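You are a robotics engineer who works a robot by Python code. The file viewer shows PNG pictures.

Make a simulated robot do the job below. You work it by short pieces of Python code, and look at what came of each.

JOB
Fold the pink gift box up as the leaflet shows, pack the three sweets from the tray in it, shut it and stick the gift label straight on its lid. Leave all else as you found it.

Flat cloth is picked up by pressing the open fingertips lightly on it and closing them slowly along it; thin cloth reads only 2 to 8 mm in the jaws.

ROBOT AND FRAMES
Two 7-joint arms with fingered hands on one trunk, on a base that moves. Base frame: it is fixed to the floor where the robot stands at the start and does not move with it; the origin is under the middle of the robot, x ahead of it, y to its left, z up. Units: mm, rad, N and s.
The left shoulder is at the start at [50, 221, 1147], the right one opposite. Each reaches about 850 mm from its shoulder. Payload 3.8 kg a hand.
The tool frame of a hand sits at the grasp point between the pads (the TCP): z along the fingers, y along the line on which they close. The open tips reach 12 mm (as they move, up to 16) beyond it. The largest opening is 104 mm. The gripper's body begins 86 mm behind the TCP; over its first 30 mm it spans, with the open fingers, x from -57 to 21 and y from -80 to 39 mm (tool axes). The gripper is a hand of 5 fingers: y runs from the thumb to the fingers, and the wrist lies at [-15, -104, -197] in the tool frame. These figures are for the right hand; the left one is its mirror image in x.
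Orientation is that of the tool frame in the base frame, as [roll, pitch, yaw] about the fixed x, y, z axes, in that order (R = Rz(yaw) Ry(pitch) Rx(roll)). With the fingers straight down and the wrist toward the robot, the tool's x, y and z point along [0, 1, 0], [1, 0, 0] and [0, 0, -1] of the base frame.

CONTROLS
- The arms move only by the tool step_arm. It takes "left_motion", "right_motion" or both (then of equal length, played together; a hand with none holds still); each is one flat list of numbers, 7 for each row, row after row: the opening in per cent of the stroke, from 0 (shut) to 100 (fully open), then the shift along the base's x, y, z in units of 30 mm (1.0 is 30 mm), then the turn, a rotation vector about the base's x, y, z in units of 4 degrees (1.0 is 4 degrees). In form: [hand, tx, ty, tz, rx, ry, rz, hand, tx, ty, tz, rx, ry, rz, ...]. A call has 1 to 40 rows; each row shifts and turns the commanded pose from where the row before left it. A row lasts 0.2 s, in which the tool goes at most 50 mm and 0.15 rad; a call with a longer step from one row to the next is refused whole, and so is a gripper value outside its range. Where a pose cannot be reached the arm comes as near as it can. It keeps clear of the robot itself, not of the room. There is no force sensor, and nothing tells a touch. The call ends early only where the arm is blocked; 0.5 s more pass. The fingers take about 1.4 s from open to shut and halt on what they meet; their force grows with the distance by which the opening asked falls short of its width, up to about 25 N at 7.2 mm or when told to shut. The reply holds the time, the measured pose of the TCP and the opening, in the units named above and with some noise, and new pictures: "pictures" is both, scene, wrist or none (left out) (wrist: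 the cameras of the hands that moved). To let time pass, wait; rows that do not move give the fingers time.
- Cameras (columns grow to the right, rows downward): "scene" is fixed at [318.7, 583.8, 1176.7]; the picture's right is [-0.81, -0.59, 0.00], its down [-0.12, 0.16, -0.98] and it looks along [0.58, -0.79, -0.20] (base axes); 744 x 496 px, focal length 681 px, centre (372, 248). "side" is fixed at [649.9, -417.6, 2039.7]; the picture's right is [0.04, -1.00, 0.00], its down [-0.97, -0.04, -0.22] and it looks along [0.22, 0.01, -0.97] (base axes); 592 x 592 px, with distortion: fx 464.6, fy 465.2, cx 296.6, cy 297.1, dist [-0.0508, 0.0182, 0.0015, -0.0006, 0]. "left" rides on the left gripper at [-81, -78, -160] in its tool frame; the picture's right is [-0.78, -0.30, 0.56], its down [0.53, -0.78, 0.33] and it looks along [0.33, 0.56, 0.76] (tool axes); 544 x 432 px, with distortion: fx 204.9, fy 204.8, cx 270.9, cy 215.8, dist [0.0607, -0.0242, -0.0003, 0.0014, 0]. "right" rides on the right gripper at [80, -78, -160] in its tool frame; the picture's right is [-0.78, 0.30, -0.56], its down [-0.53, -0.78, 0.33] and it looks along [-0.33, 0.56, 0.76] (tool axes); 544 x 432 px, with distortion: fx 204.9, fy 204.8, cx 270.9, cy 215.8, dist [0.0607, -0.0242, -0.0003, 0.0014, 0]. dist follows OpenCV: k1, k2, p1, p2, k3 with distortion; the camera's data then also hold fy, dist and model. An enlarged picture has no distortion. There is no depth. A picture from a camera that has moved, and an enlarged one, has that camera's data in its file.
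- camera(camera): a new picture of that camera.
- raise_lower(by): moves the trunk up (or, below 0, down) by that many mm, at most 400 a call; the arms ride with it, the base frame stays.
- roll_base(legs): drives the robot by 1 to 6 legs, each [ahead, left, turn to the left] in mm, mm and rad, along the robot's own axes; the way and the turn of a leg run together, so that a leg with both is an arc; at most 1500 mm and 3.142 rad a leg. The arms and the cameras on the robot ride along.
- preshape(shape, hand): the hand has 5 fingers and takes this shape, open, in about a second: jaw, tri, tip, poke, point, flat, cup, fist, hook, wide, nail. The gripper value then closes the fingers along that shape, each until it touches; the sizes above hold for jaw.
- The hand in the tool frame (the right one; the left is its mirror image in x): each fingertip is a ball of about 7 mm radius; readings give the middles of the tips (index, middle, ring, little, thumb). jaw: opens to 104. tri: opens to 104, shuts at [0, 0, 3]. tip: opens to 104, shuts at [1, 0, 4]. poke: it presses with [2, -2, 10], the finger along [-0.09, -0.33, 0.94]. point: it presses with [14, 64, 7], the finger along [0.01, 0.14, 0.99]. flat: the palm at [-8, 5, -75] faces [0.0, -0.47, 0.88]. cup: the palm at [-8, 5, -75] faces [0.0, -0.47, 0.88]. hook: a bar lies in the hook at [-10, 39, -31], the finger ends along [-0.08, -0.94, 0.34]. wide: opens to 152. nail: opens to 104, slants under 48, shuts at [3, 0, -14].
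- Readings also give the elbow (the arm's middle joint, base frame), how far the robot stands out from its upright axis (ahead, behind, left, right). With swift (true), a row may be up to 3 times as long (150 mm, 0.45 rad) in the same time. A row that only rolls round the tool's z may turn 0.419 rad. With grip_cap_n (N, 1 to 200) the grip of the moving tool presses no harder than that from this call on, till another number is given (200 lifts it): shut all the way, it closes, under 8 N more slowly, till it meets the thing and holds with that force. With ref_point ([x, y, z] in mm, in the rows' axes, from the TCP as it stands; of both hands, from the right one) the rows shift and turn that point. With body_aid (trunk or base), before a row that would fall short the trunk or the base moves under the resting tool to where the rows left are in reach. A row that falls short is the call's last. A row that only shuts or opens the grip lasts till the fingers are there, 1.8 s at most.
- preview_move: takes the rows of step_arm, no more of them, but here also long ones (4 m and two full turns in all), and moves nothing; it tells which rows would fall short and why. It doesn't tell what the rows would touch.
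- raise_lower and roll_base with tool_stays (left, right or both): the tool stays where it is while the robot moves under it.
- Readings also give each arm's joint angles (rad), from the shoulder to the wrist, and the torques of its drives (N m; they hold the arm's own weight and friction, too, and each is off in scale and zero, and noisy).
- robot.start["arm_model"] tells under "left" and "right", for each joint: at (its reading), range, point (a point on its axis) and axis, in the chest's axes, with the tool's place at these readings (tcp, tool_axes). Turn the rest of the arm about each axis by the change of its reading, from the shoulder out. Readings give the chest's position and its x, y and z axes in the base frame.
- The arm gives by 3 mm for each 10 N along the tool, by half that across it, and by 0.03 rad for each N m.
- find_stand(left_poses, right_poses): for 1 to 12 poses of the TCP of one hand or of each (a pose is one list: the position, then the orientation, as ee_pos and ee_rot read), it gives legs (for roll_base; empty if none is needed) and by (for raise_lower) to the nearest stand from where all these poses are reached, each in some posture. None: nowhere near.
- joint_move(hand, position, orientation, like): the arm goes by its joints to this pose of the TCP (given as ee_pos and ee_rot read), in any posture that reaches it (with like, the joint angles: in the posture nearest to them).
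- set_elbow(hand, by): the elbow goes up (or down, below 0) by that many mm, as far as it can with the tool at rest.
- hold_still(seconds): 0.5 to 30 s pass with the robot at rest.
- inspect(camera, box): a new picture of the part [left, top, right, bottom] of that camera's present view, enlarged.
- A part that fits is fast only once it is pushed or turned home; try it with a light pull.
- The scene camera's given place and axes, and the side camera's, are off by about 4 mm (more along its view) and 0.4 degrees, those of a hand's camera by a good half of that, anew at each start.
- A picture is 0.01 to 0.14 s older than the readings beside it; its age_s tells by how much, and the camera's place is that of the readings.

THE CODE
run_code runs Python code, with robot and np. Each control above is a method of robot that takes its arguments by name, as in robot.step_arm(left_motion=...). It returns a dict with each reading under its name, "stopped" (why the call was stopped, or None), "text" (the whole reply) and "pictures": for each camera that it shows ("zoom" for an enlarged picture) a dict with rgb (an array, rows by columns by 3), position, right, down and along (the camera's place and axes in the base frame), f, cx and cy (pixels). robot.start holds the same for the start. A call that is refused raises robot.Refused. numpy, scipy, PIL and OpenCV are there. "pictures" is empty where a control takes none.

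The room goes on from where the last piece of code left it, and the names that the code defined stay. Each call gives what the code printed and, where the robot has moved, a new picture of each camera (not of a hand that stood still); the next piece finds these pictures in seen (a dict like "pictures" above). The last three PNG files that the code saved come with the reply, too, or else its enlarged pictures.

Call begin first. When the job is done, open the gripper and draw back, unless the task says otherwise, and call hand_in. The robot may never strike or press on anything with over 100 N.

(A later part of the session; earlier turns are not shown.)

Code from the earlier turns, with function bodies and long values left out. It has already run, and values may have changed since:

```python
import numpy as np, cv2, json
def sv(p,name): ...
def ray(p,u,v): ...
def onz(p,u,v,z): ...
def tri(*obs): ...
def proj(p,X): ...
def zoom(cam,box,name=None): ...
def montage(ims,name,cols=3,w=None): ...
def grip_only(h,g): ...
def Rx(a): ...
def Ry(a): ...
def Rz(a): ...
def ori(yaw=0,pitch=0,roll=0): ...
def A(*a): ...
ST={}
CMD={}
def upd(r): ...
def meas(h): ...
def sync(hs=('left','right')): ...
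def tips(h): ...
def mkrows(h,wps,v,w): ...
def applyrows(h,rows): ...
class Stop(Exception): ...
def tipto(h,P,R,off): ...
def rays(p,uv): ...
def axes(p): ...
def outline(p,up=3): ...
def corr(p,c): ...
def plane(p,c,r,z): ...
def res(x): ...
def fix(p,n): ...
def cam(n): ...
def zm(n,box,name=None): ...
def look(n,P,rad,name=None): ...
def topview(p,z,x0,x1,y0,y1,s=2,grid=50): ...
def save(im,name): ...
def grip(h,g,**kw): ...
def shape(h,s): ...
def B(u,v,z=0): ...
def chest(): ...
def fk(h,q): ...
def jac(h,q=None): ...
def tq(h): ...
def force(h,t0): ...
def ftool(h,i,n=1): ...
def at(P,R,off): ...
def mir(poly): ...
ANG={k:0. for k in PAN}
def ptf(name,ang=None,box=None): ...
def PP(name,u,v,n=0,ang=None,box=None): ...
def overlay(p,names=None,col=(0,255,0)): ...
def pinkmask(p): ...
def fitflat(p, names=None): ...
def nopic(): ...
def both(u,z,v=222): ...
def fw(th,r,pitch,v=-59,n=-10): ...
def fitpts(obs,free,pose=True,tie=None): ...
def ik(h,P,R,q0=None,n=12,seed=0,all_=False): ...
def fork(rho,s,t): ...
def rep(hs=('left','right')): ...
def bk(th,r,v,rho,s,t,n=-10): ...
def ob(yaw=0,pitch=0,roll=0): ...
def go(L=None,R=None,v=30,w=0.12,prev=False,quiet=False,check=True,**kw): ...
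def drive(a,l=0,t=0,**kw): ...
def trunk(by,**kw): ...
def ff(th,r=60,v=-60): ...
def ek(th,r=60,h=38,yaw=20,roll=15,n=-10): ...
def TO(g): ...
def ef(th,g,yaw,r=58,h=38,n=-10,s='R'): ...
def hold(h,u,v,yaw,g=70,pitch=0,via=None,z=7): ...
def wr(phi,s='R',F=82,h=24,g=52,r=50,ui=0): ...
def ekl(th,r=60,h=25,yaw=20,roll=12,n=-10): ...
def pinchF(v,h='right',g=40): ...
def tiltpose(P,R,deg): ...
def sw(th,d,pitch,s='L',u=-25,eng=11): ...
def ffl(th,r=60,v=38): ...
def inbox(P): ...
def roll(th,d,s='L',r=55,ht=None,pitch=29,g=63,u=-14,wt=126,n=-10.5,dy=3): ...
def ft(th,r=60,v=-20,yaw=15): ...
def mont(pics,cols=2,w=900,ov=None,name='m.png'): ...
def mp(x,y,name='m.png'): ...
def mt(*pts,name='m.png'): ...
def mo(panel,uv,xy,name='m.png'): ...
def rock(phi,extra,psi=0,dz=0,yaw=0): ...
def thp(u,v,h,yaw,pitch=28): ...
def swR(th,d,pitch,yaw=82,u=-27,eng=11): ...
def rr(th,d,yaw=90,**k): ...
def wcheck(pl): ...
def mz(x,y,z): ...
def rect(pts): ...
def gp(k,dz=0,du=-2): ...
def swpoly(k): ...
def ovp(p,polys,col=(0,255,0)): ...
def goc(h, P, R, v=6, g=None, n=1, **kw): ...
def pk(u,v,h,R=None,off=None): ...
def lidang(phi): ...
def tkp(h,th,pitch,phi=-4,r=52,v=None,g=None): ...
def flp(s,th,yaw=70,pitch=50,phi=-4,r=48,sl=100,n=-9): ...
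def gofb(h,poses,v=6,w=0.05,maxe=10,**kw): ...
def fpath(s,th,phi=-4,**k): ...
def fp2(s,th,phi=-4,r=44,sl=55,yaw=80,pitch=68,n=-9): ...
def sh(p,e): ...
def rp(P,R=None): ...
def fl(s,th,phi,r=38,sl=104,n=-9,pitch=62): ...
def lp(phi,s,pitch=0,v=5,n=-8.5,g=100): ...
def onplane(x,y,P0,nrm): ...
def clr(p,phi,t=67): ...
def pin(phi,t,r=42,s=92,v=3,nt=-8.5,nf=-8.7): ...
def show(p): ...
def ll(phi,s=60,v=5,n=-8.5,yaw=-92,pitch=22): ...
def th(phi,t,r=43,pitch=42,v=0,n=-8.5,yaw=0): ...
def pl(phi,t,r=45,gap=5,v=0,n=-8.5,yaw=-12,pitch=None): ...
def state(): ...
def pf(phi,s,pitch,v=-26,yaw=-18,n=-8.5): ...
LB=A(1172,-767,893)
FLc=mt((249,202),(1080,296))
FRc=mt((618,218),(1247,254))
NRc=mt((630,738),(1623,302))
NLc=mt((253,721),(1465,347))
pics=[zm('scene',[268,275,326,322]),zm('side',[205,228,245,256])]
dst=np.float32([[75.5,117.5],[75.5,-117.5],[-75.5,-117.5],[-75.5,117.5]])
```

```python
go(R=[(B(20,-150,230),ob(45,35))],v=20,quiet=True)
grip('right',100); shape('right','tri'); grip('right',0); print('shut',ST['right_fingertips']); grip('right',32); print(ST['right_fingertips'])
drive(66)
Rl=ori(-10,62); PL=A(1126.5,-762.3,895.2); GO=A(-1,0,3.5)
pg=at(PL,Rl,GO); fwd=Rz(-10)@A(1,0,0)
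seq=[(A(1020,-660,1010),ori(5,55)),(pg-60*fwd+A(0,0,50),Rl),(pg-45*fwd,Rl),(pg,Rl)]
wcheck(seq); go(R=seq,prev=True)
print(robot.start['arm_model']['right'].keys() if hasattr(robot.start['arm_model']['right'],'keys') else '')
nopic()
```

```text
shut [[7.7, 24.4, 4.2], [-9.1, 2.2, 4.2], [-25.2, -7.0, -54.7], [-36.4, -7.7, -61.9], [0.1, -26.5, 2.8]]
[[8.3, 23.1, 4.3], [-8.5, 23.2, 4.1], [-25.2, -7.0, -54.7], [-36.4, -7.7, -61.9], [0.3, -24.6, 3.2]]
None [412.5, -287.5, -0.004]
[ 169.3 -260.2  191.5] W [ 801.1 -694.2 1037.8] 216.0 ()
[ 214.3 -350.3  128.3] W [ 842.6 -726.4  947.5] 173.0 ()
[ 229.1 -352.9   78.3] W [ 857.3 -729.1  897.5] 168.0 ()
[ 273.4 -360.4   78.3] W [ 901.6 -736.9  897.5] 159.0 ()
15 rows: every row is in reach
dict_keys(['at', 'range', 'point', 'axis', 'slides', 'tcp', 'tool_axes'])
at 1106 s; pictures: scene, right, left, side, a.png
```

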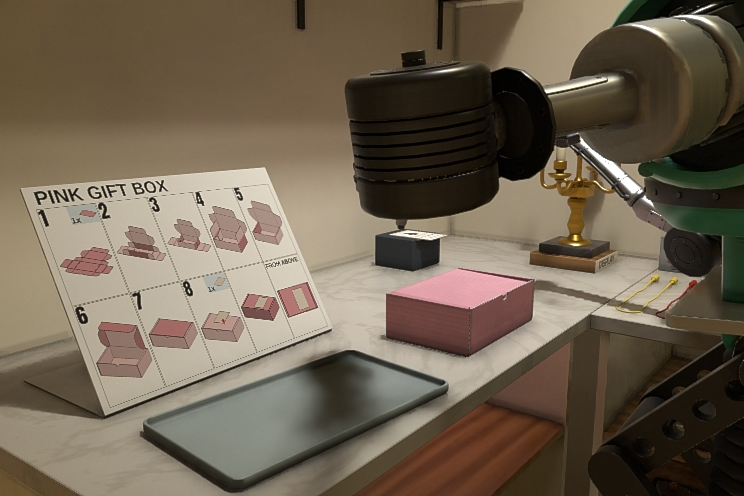

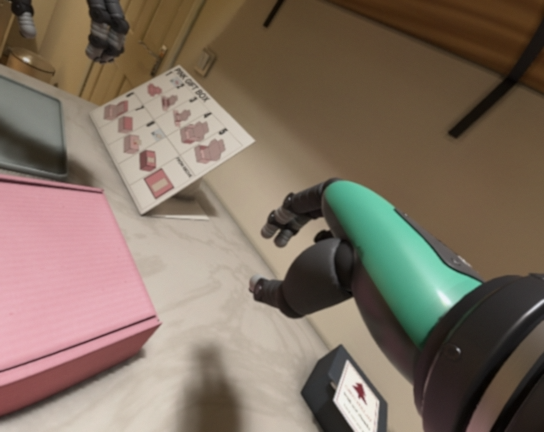

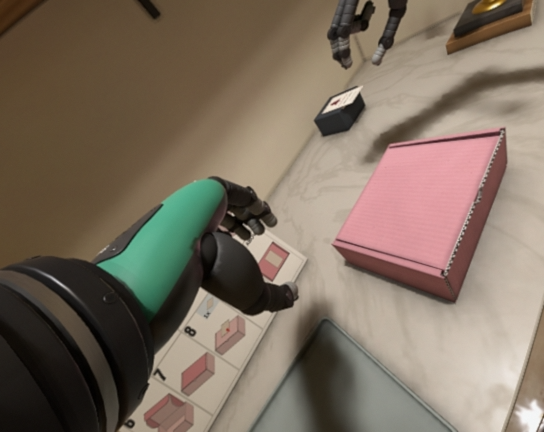

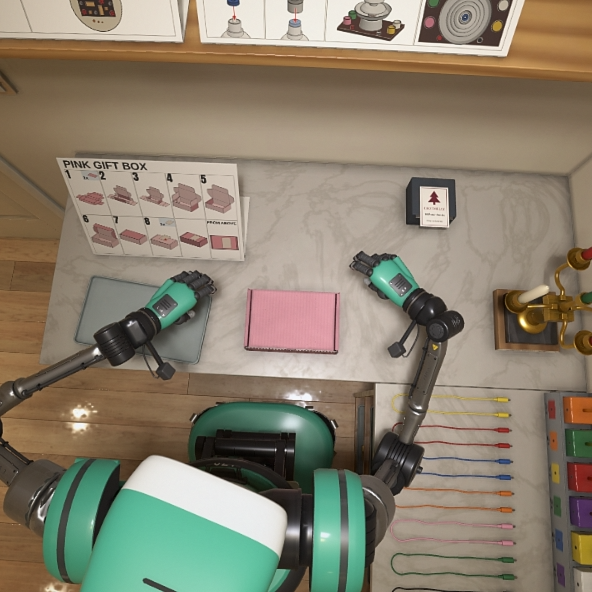

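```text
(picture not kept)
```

```python
for cap in (200,6):
    go(R=[(None,None,0),8],quiet=True,grip_cap_n=cap); print(cap,ST['right_gripper_width'],ST['right_fingertips'])
    if cap==6: mont([cam('right'),look('left',meas('right')[0],70)],2,900)
    go(R=[(None,None,30),5],quiet=True); print(ST['right_gripper_width'],ST['right_fingertips'])
rep(['right'])
```

```text
200 0.0 [[8.7, -0.2, 2.3], [-9.6, -7.4, -3.3], [-25.0, -3.6, -64.6], [-36.9, -5.5, -69.9], [0.3, 10.3, -2.3]]
27.9 [[9.4, 22.0, 3.6], [-8.7, 21.8, 4.4], [-24.5, -7.0, -55.2], [-35.3, -8.5, -62.2], [0.5, -22.9, 3.6]]
6 0.0 [[9.7, 4.4, 3.2], [-8.3, 4.8, 3.7], [-25.1, -4.9, -65.3], [-36.4, -5.0, -70.3], [-0.5, -3.6, 1.9]]
31.4 [[9.2, 22.0, 4.2], [-9.3, 23.3, 3.7], [-24.6, -7.1, -54.9], [-36.8, -7.7, -61.9], [0.0, -23.1, 3.0]]
R [ 937.2 -549.2 1047.8] err [1.1 0.4 0.1] [0.  0.  0.1] w 31.4 q [0.34, 0.46, 0.3, 1.89, -1.8, 1.32, 2.43] el [ 536. -646.  968.]
at 1116 s; pictures: scene, side, m.png
```

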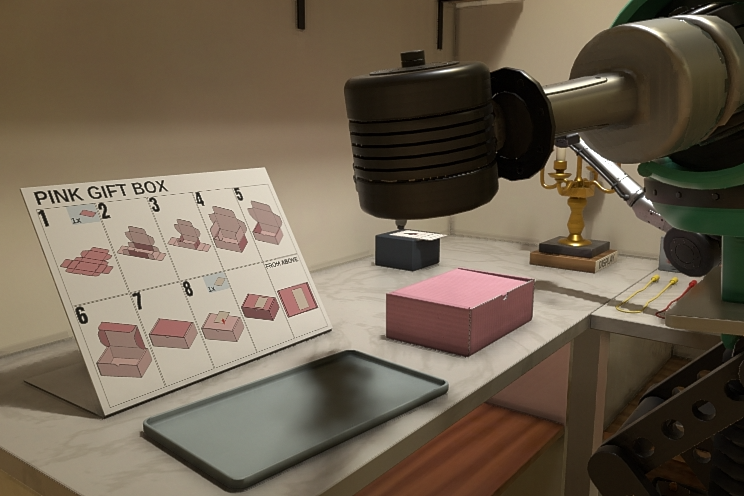

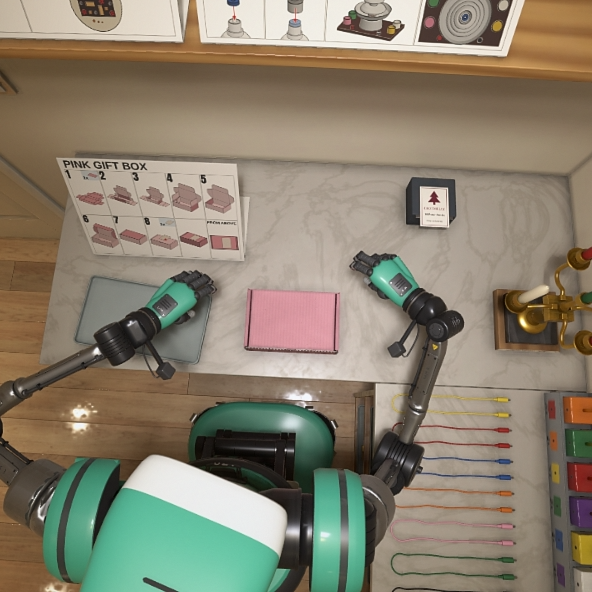

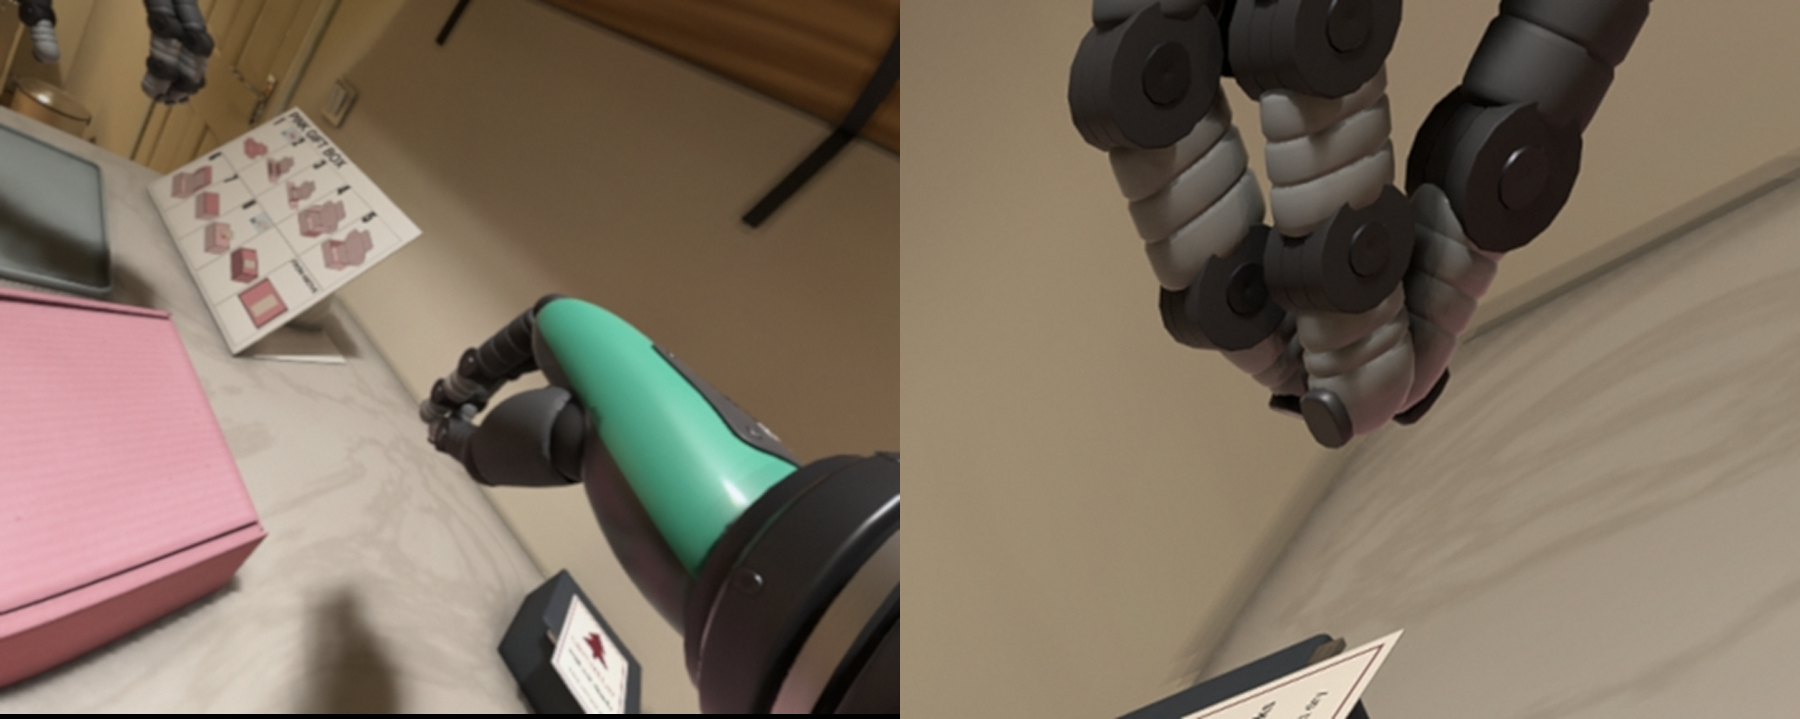

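```python
go(R=seq[:1],v=20); go(R=seq[1:2]+[1],v=15)
W=meas('right')[0]+meas('right')[1]@A(-15,-104,-197)
mont([look('side',W+A(80,0,0),230),look('scene',W+A(40,0,-20),200),look('right',PL,90),look('left',W+A(60,0,-20),220)],2,900)
```

```text
R [1019.8 -660.5 1009.8] err [-0.2 -0.5 -0.2] [-0.   0.1  0.1] w 31.4 q [0.21, 0.22, 0.39, 1.78, -2.07, 0.57, 2.33] el [ 512. -583.  933.]
R [1064.4 -751.7  947.7] err [-0.1 -1.3  0.9] [-0.3 -0.2  0.1] w 31.4 q [0.37, 0.17, 0.46, 1.33, -1.35, 0.32, 1.41] el [ 552. -570.  944.]
at 1121 s; pictures: scene, right, side, m.png
```

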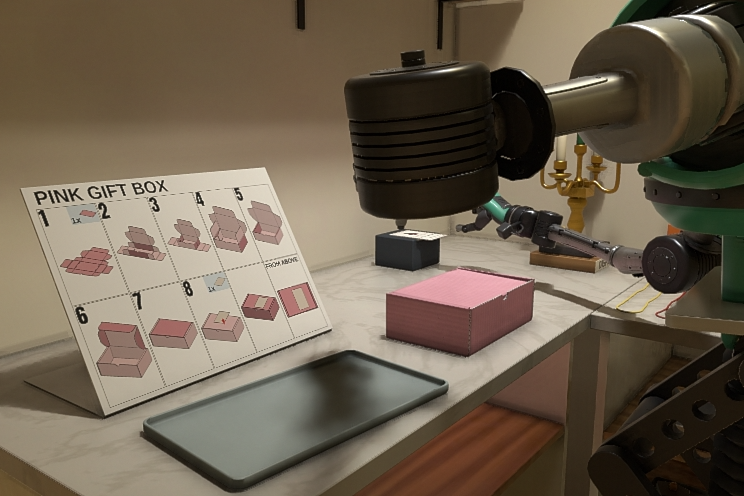

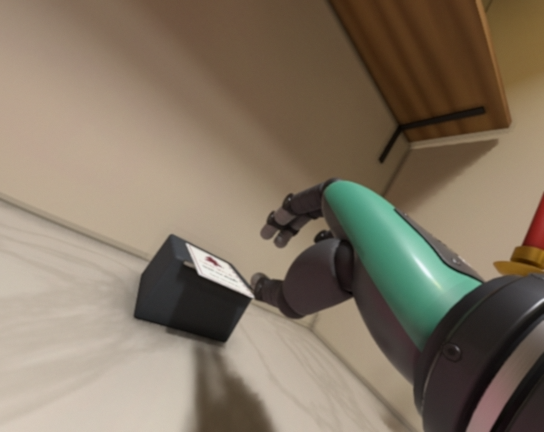

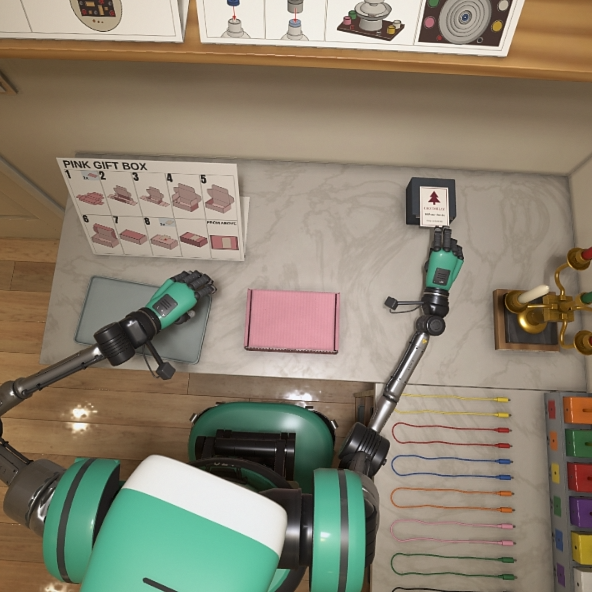

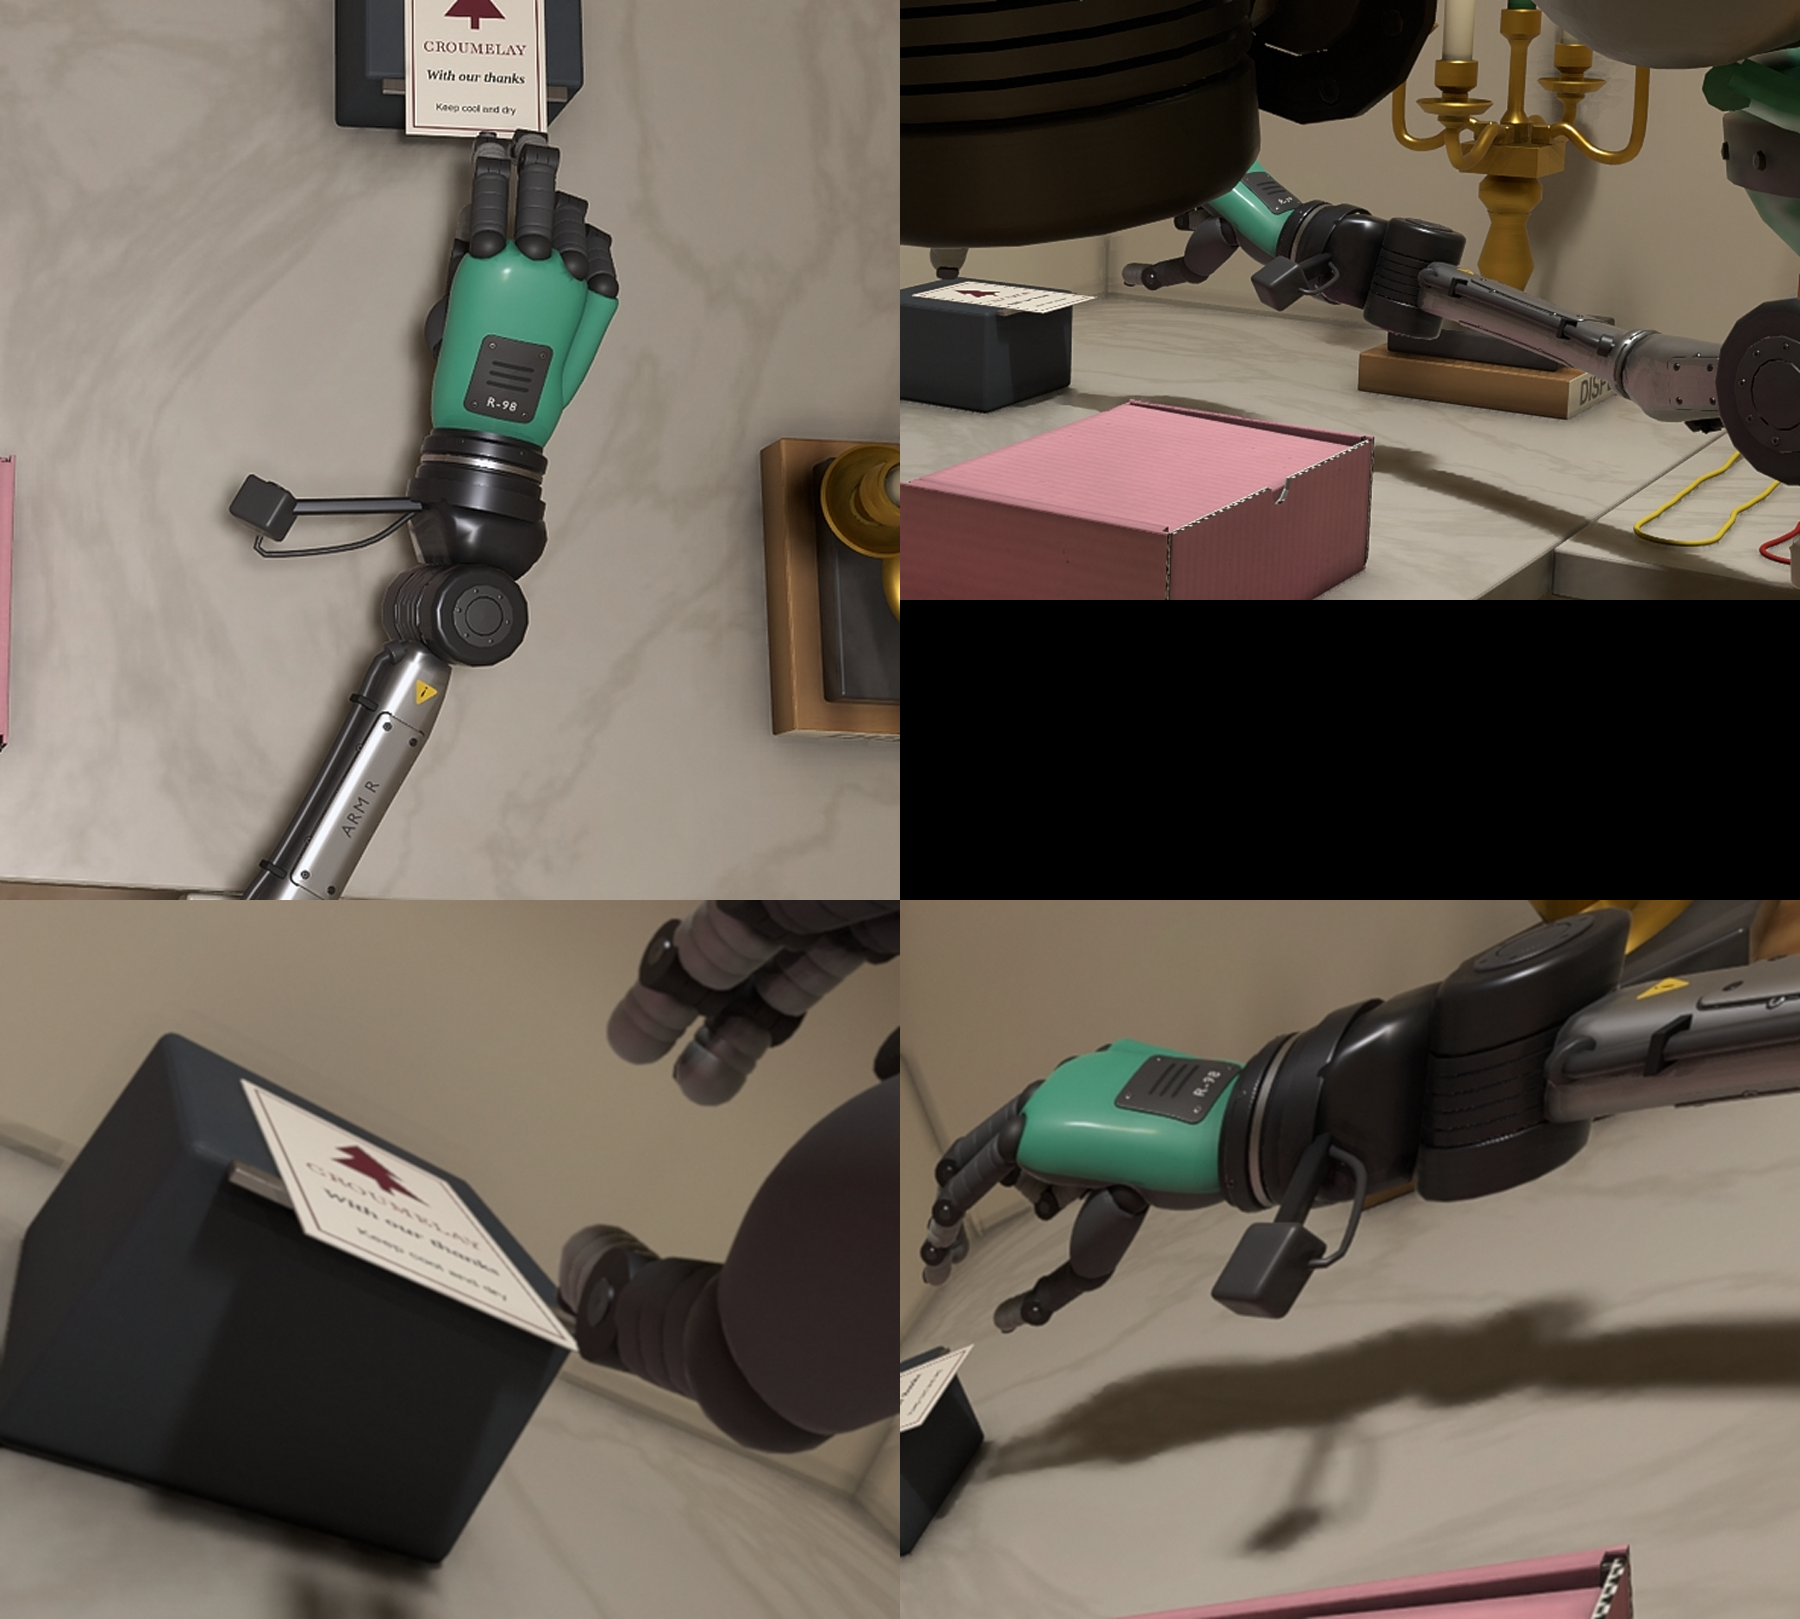

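```python
p,u_,v_=mp(303,1238)
for X,xy in ((NLc[0],(303,1238)),(NRc[0],(577,1350)),(FLc[0],(241,1080))):
    p,u_,v_=mp(*xy); d=(X-p['position'])@p['along']; e=(A(u_,v_)-proj(p,X)[0])*d/p['f'] if False else (np.array([u_,v_])-proj(p,X)[0])*d/p['f']; print((e[0]*p['right']+e[1]*p['down']).round(1))
Rl=ori(-10,66); GO=A(0,0,3.0); PL=A(1127,-762.3,895.2); pg=at(PL,Rl,GO)
go(R=[(pg-42*fwd,Rl),1],v=10)
eR=meas('right')[0]-CMD['right'][0]
go(R=[(pg-eR,Rl),1],v=7)
print([x.round(1) for x in tips('right')])
mont([look('side',PL,90),look('scene',PL,70),look('right',PL,70),look('scene',A(900,-735,870),130)],2,900)
```

```text
[ 0.9  0.8 -2.6]
[ 1.8  2.7 -1.6]
[ 0.9  1.2 -1.5]
R [1084.6 -754.5  897.2] err [1.7 0.  0.8] [-0.1 -0.1  0.2] w 31.4 q [0.56, 0.08, 0.7, 0.98, -1.12, 0.6, 0.88] el [ 598. -549.  960.]
R [1123.9 -762.1  896.2] err [ 1.3 -0.2  0.6] [-0.1  0.   0.2] w 31.4 q [0.77, 0.17, 0.76, 0.63, -1.06, 0.67, 0.68] el [ 640. -578. 1005.]
[array([1138.1, -755.2,  914.6]), array([1135. , -773.4,  916. ]), array([1067.5, -777.3,  912.1]), array([1058.8, -788.2,  914.4]), array([1117.3, -761. ,  873.9])]
at 1124 s; pictures: scene, right, side, m.png
```

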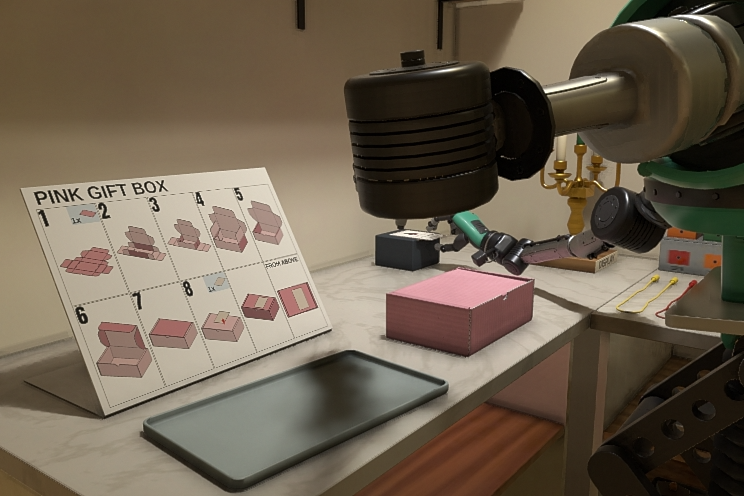

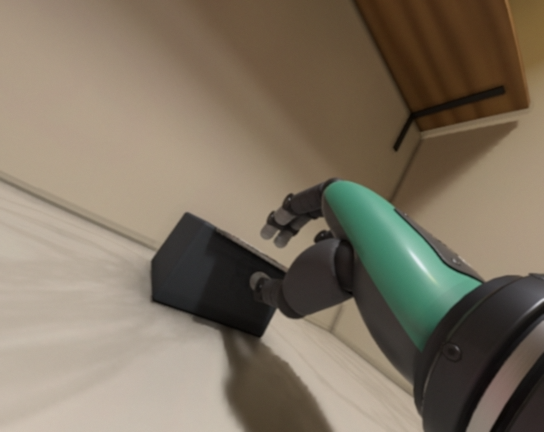

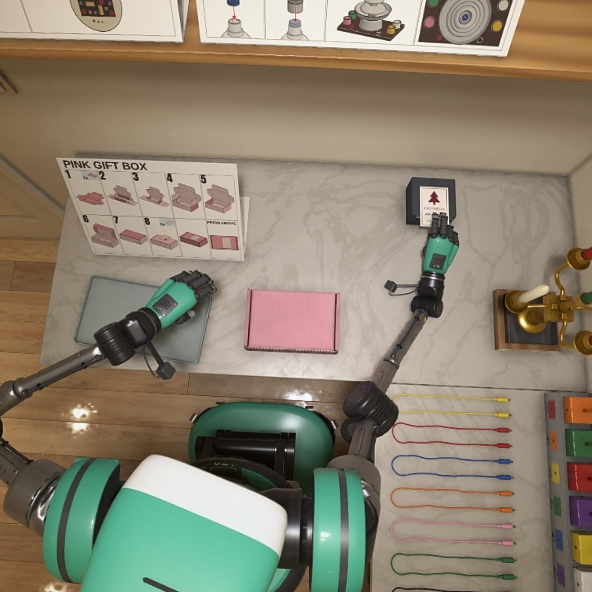

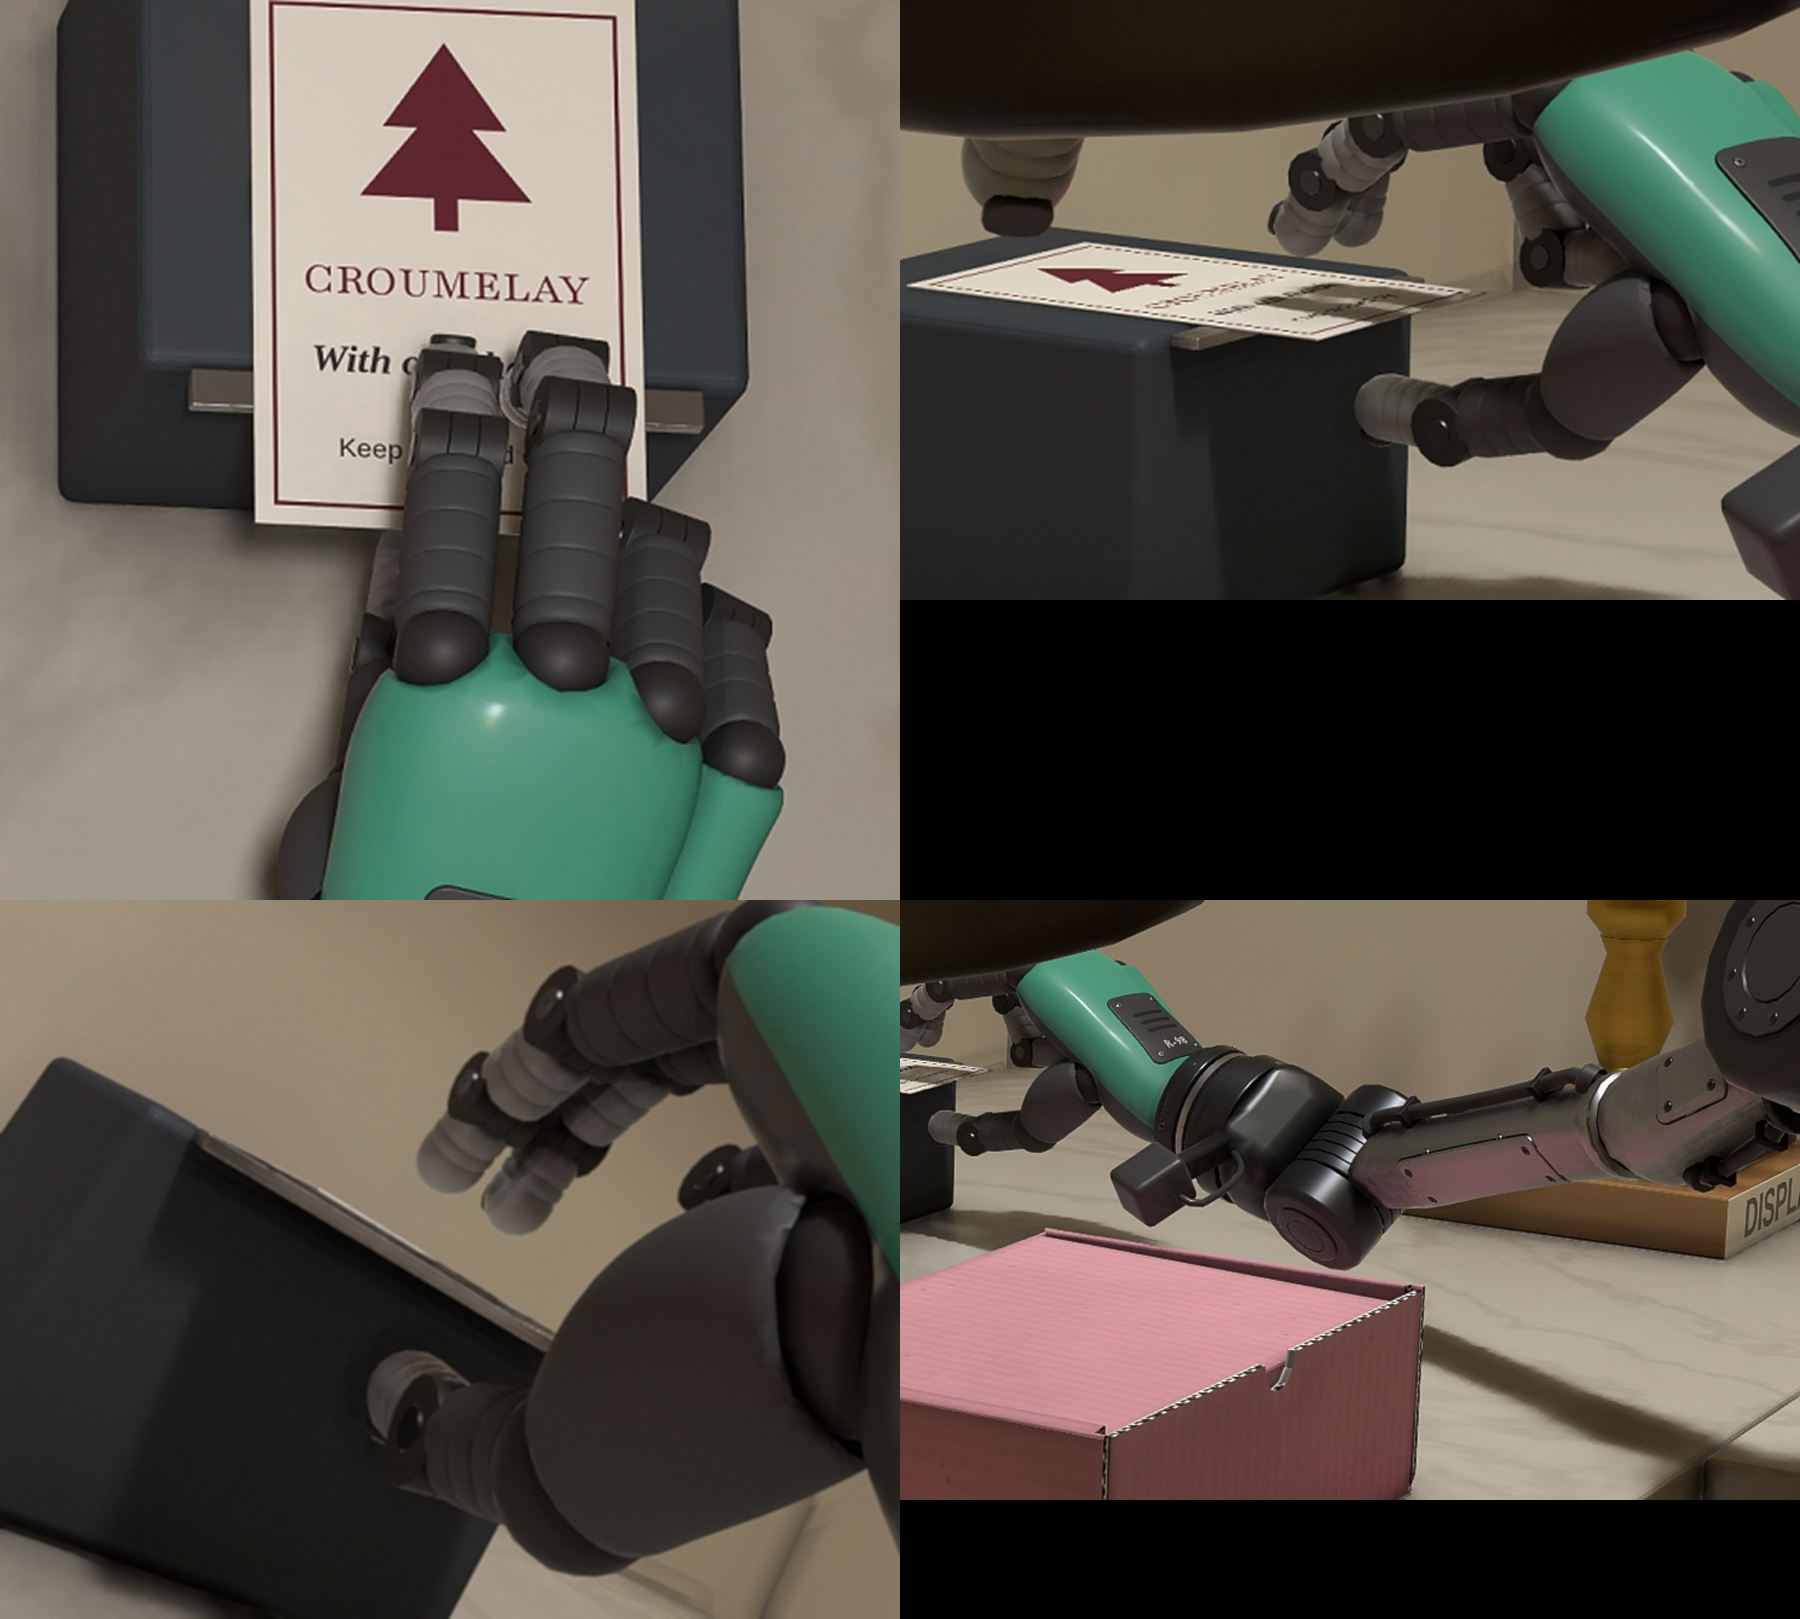

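```python
go(R=[(None,None,0),8],grip_cap_n=6)
print(ST['right_fingertips'],[x.round(1) for x in tips('right')])
mont([look('side',PL+A(30,0,0),90),look('scene',PL+A(30,0,0),70),look('right',PL,70)],2,900)
```

```text
R [1123.3 -762.2  896.4] err [ 0.7 -0.3  0.8] [-0.1 -0.2  0.4] w 0.0 q [0.77, 0.17, 0.76, 0.63, -1.06, 0.67, 0.68] el [ 640. -578. 1005.]
[[9.6, 6.0, 4.6], [-8.8, 6.0, 3.5], [-24.9, -5.8, -64.1], [-35.9, -6.2, -69.4], [-0.1, -6.6, 3.0]] [array([1131.4, -753.8,  900. ]), array([1127.4, -771.8,  900.5]), array([1059. , -776.5,  917. ]), array([1052.2, -786.5,  918.8]), array([1123.4, -762.3,  889.2])]
at 1127 s; pictures: scene, right, side, m.png
```

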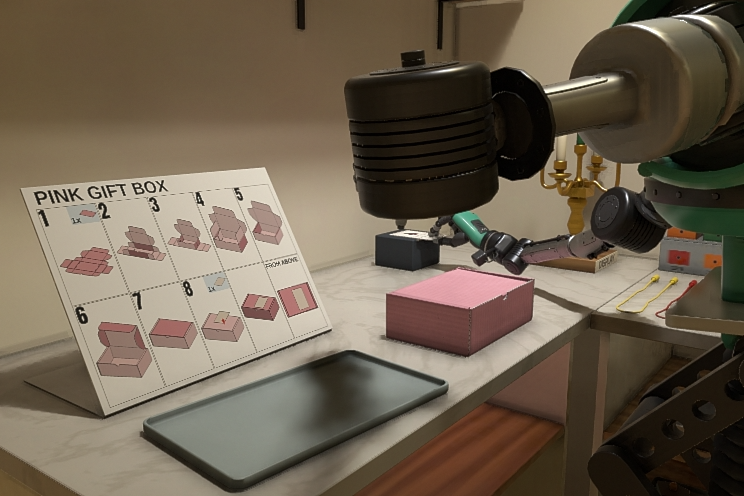

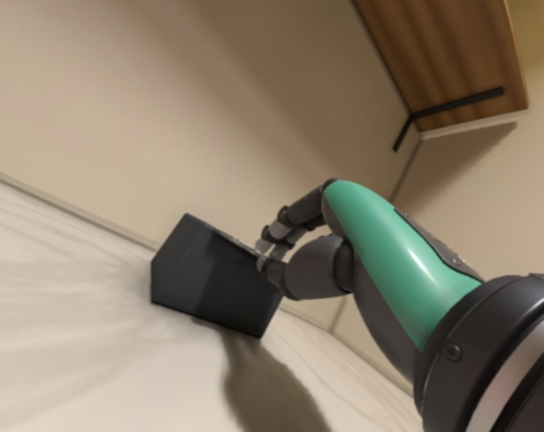

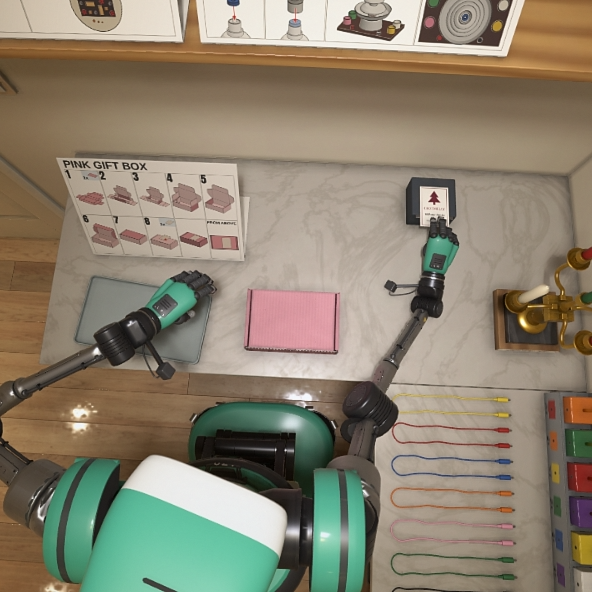

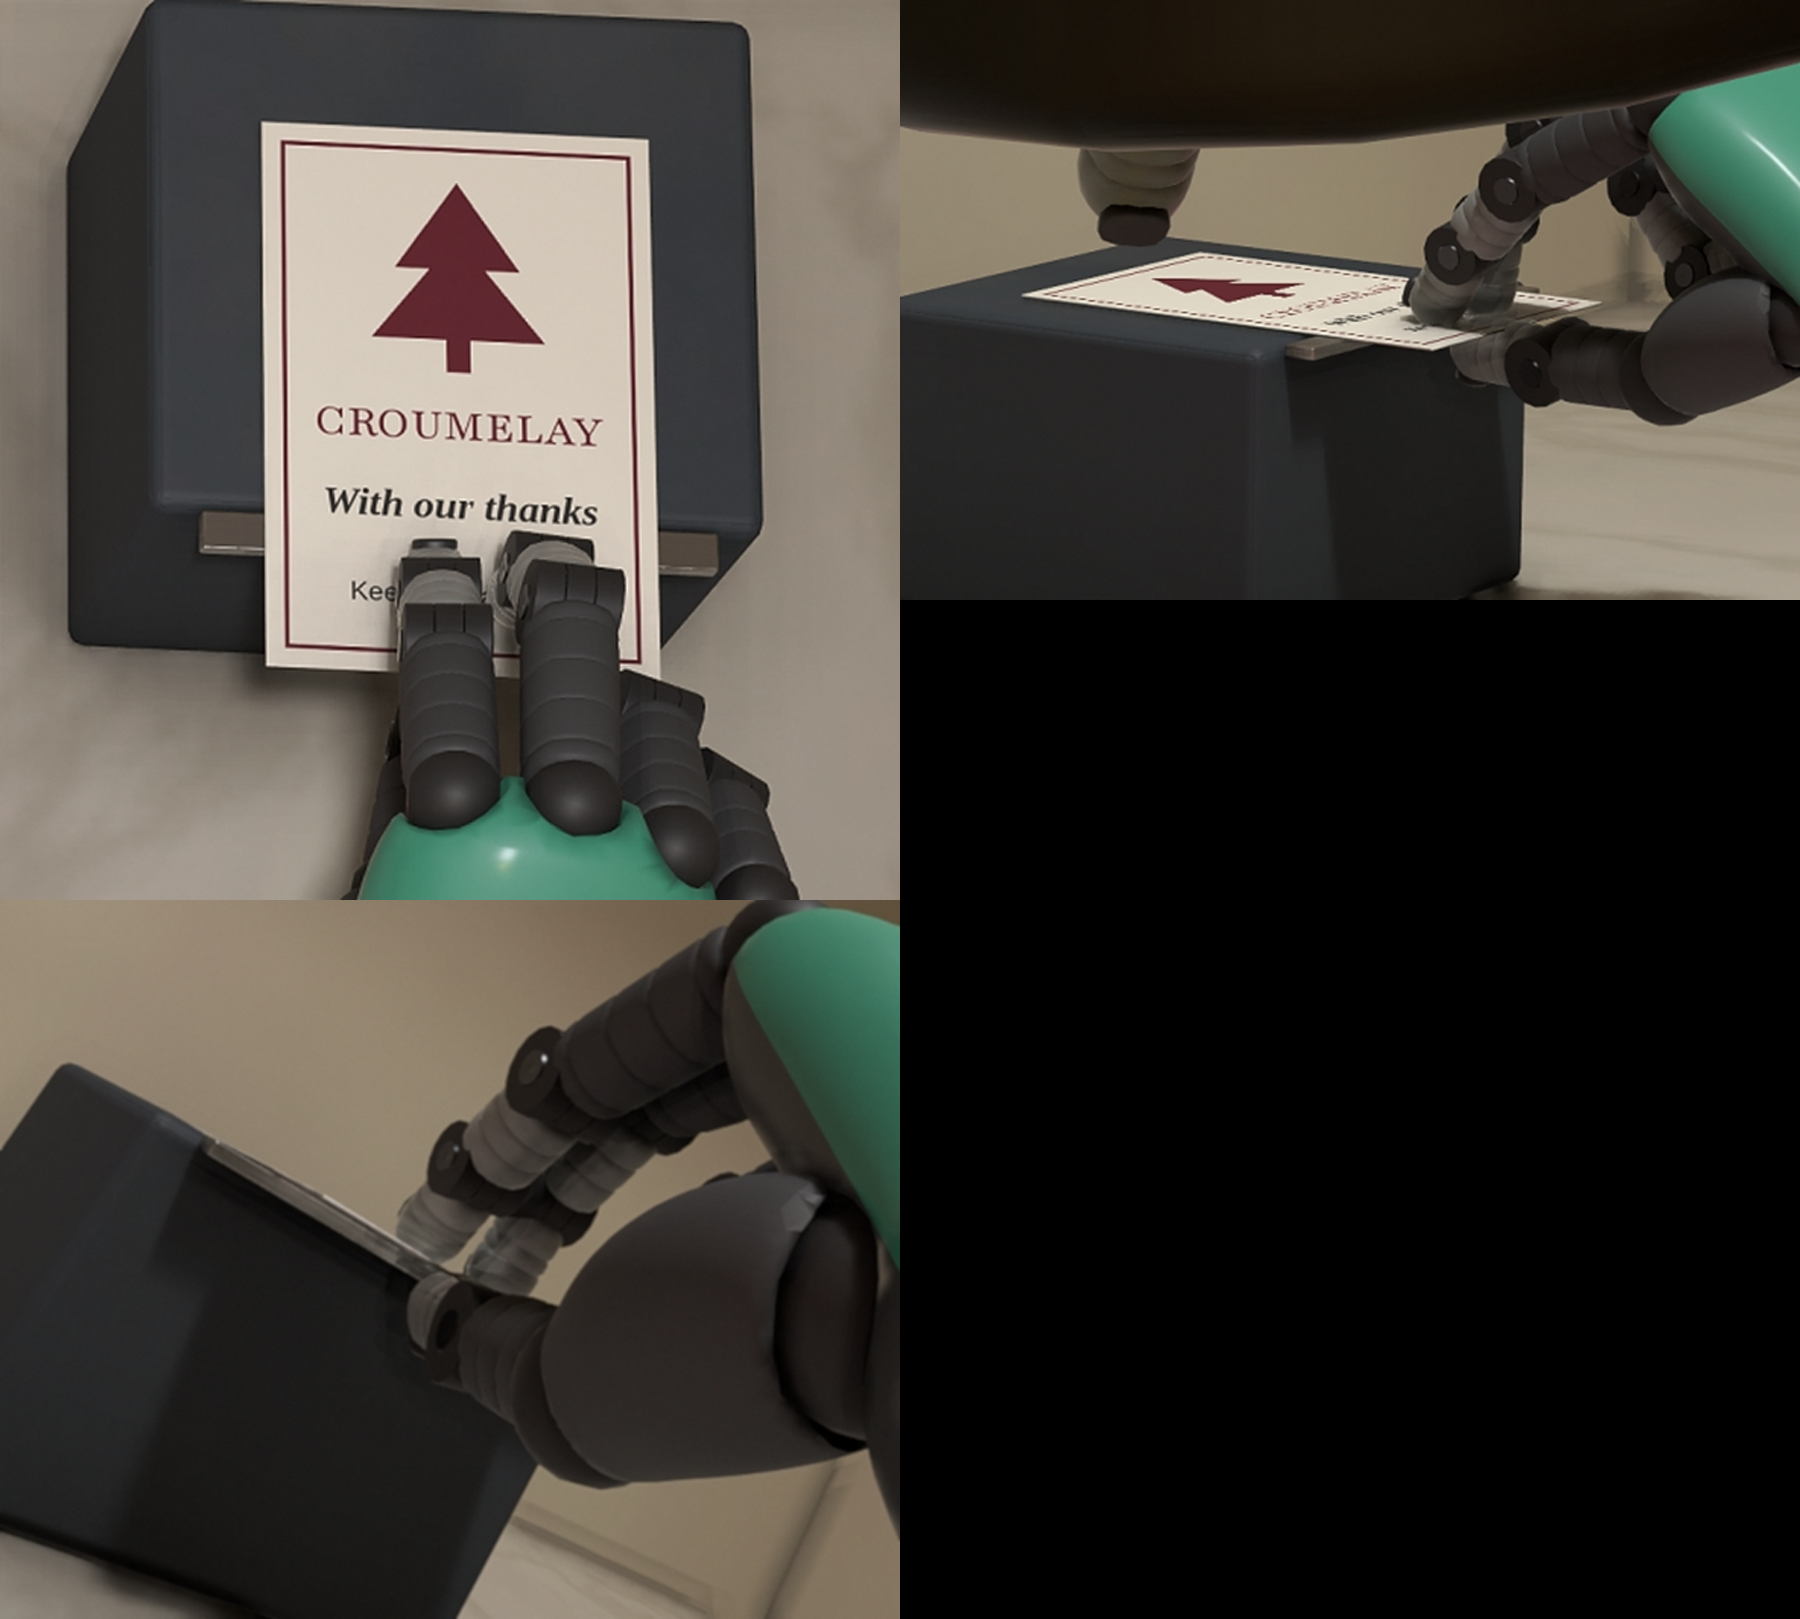

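```python
go(R=[(CMD['right'][0]+A(0.5,0,12),None,None,6),1],v=4)
print(ST['right_fingertips'])
mont([look('side',PL+A(30,0,0),90),look('scene',PL+A(30,0,10),70),look('right',PL,70)],2,900)
```

```text
R [1123.1 -762.   908.7] err [-0.  -0.1  1.1] [-0.2 -0.1  0.1] w 0.0 q [0.74, 0.15, 0.72, 0.72, -1.08, 0.63, 0.75] el [ 641. -572. 1000.]
[[9.6, 6.0, 4.6], [-9.7, 5.0, 4.5], [-25.0, -4.0, -64.4], [-37.2, -6.0, -69.7], [-0.1, -6.6, 3.0]]
at 1129 s; pictures: scene, right, side, m.png
```

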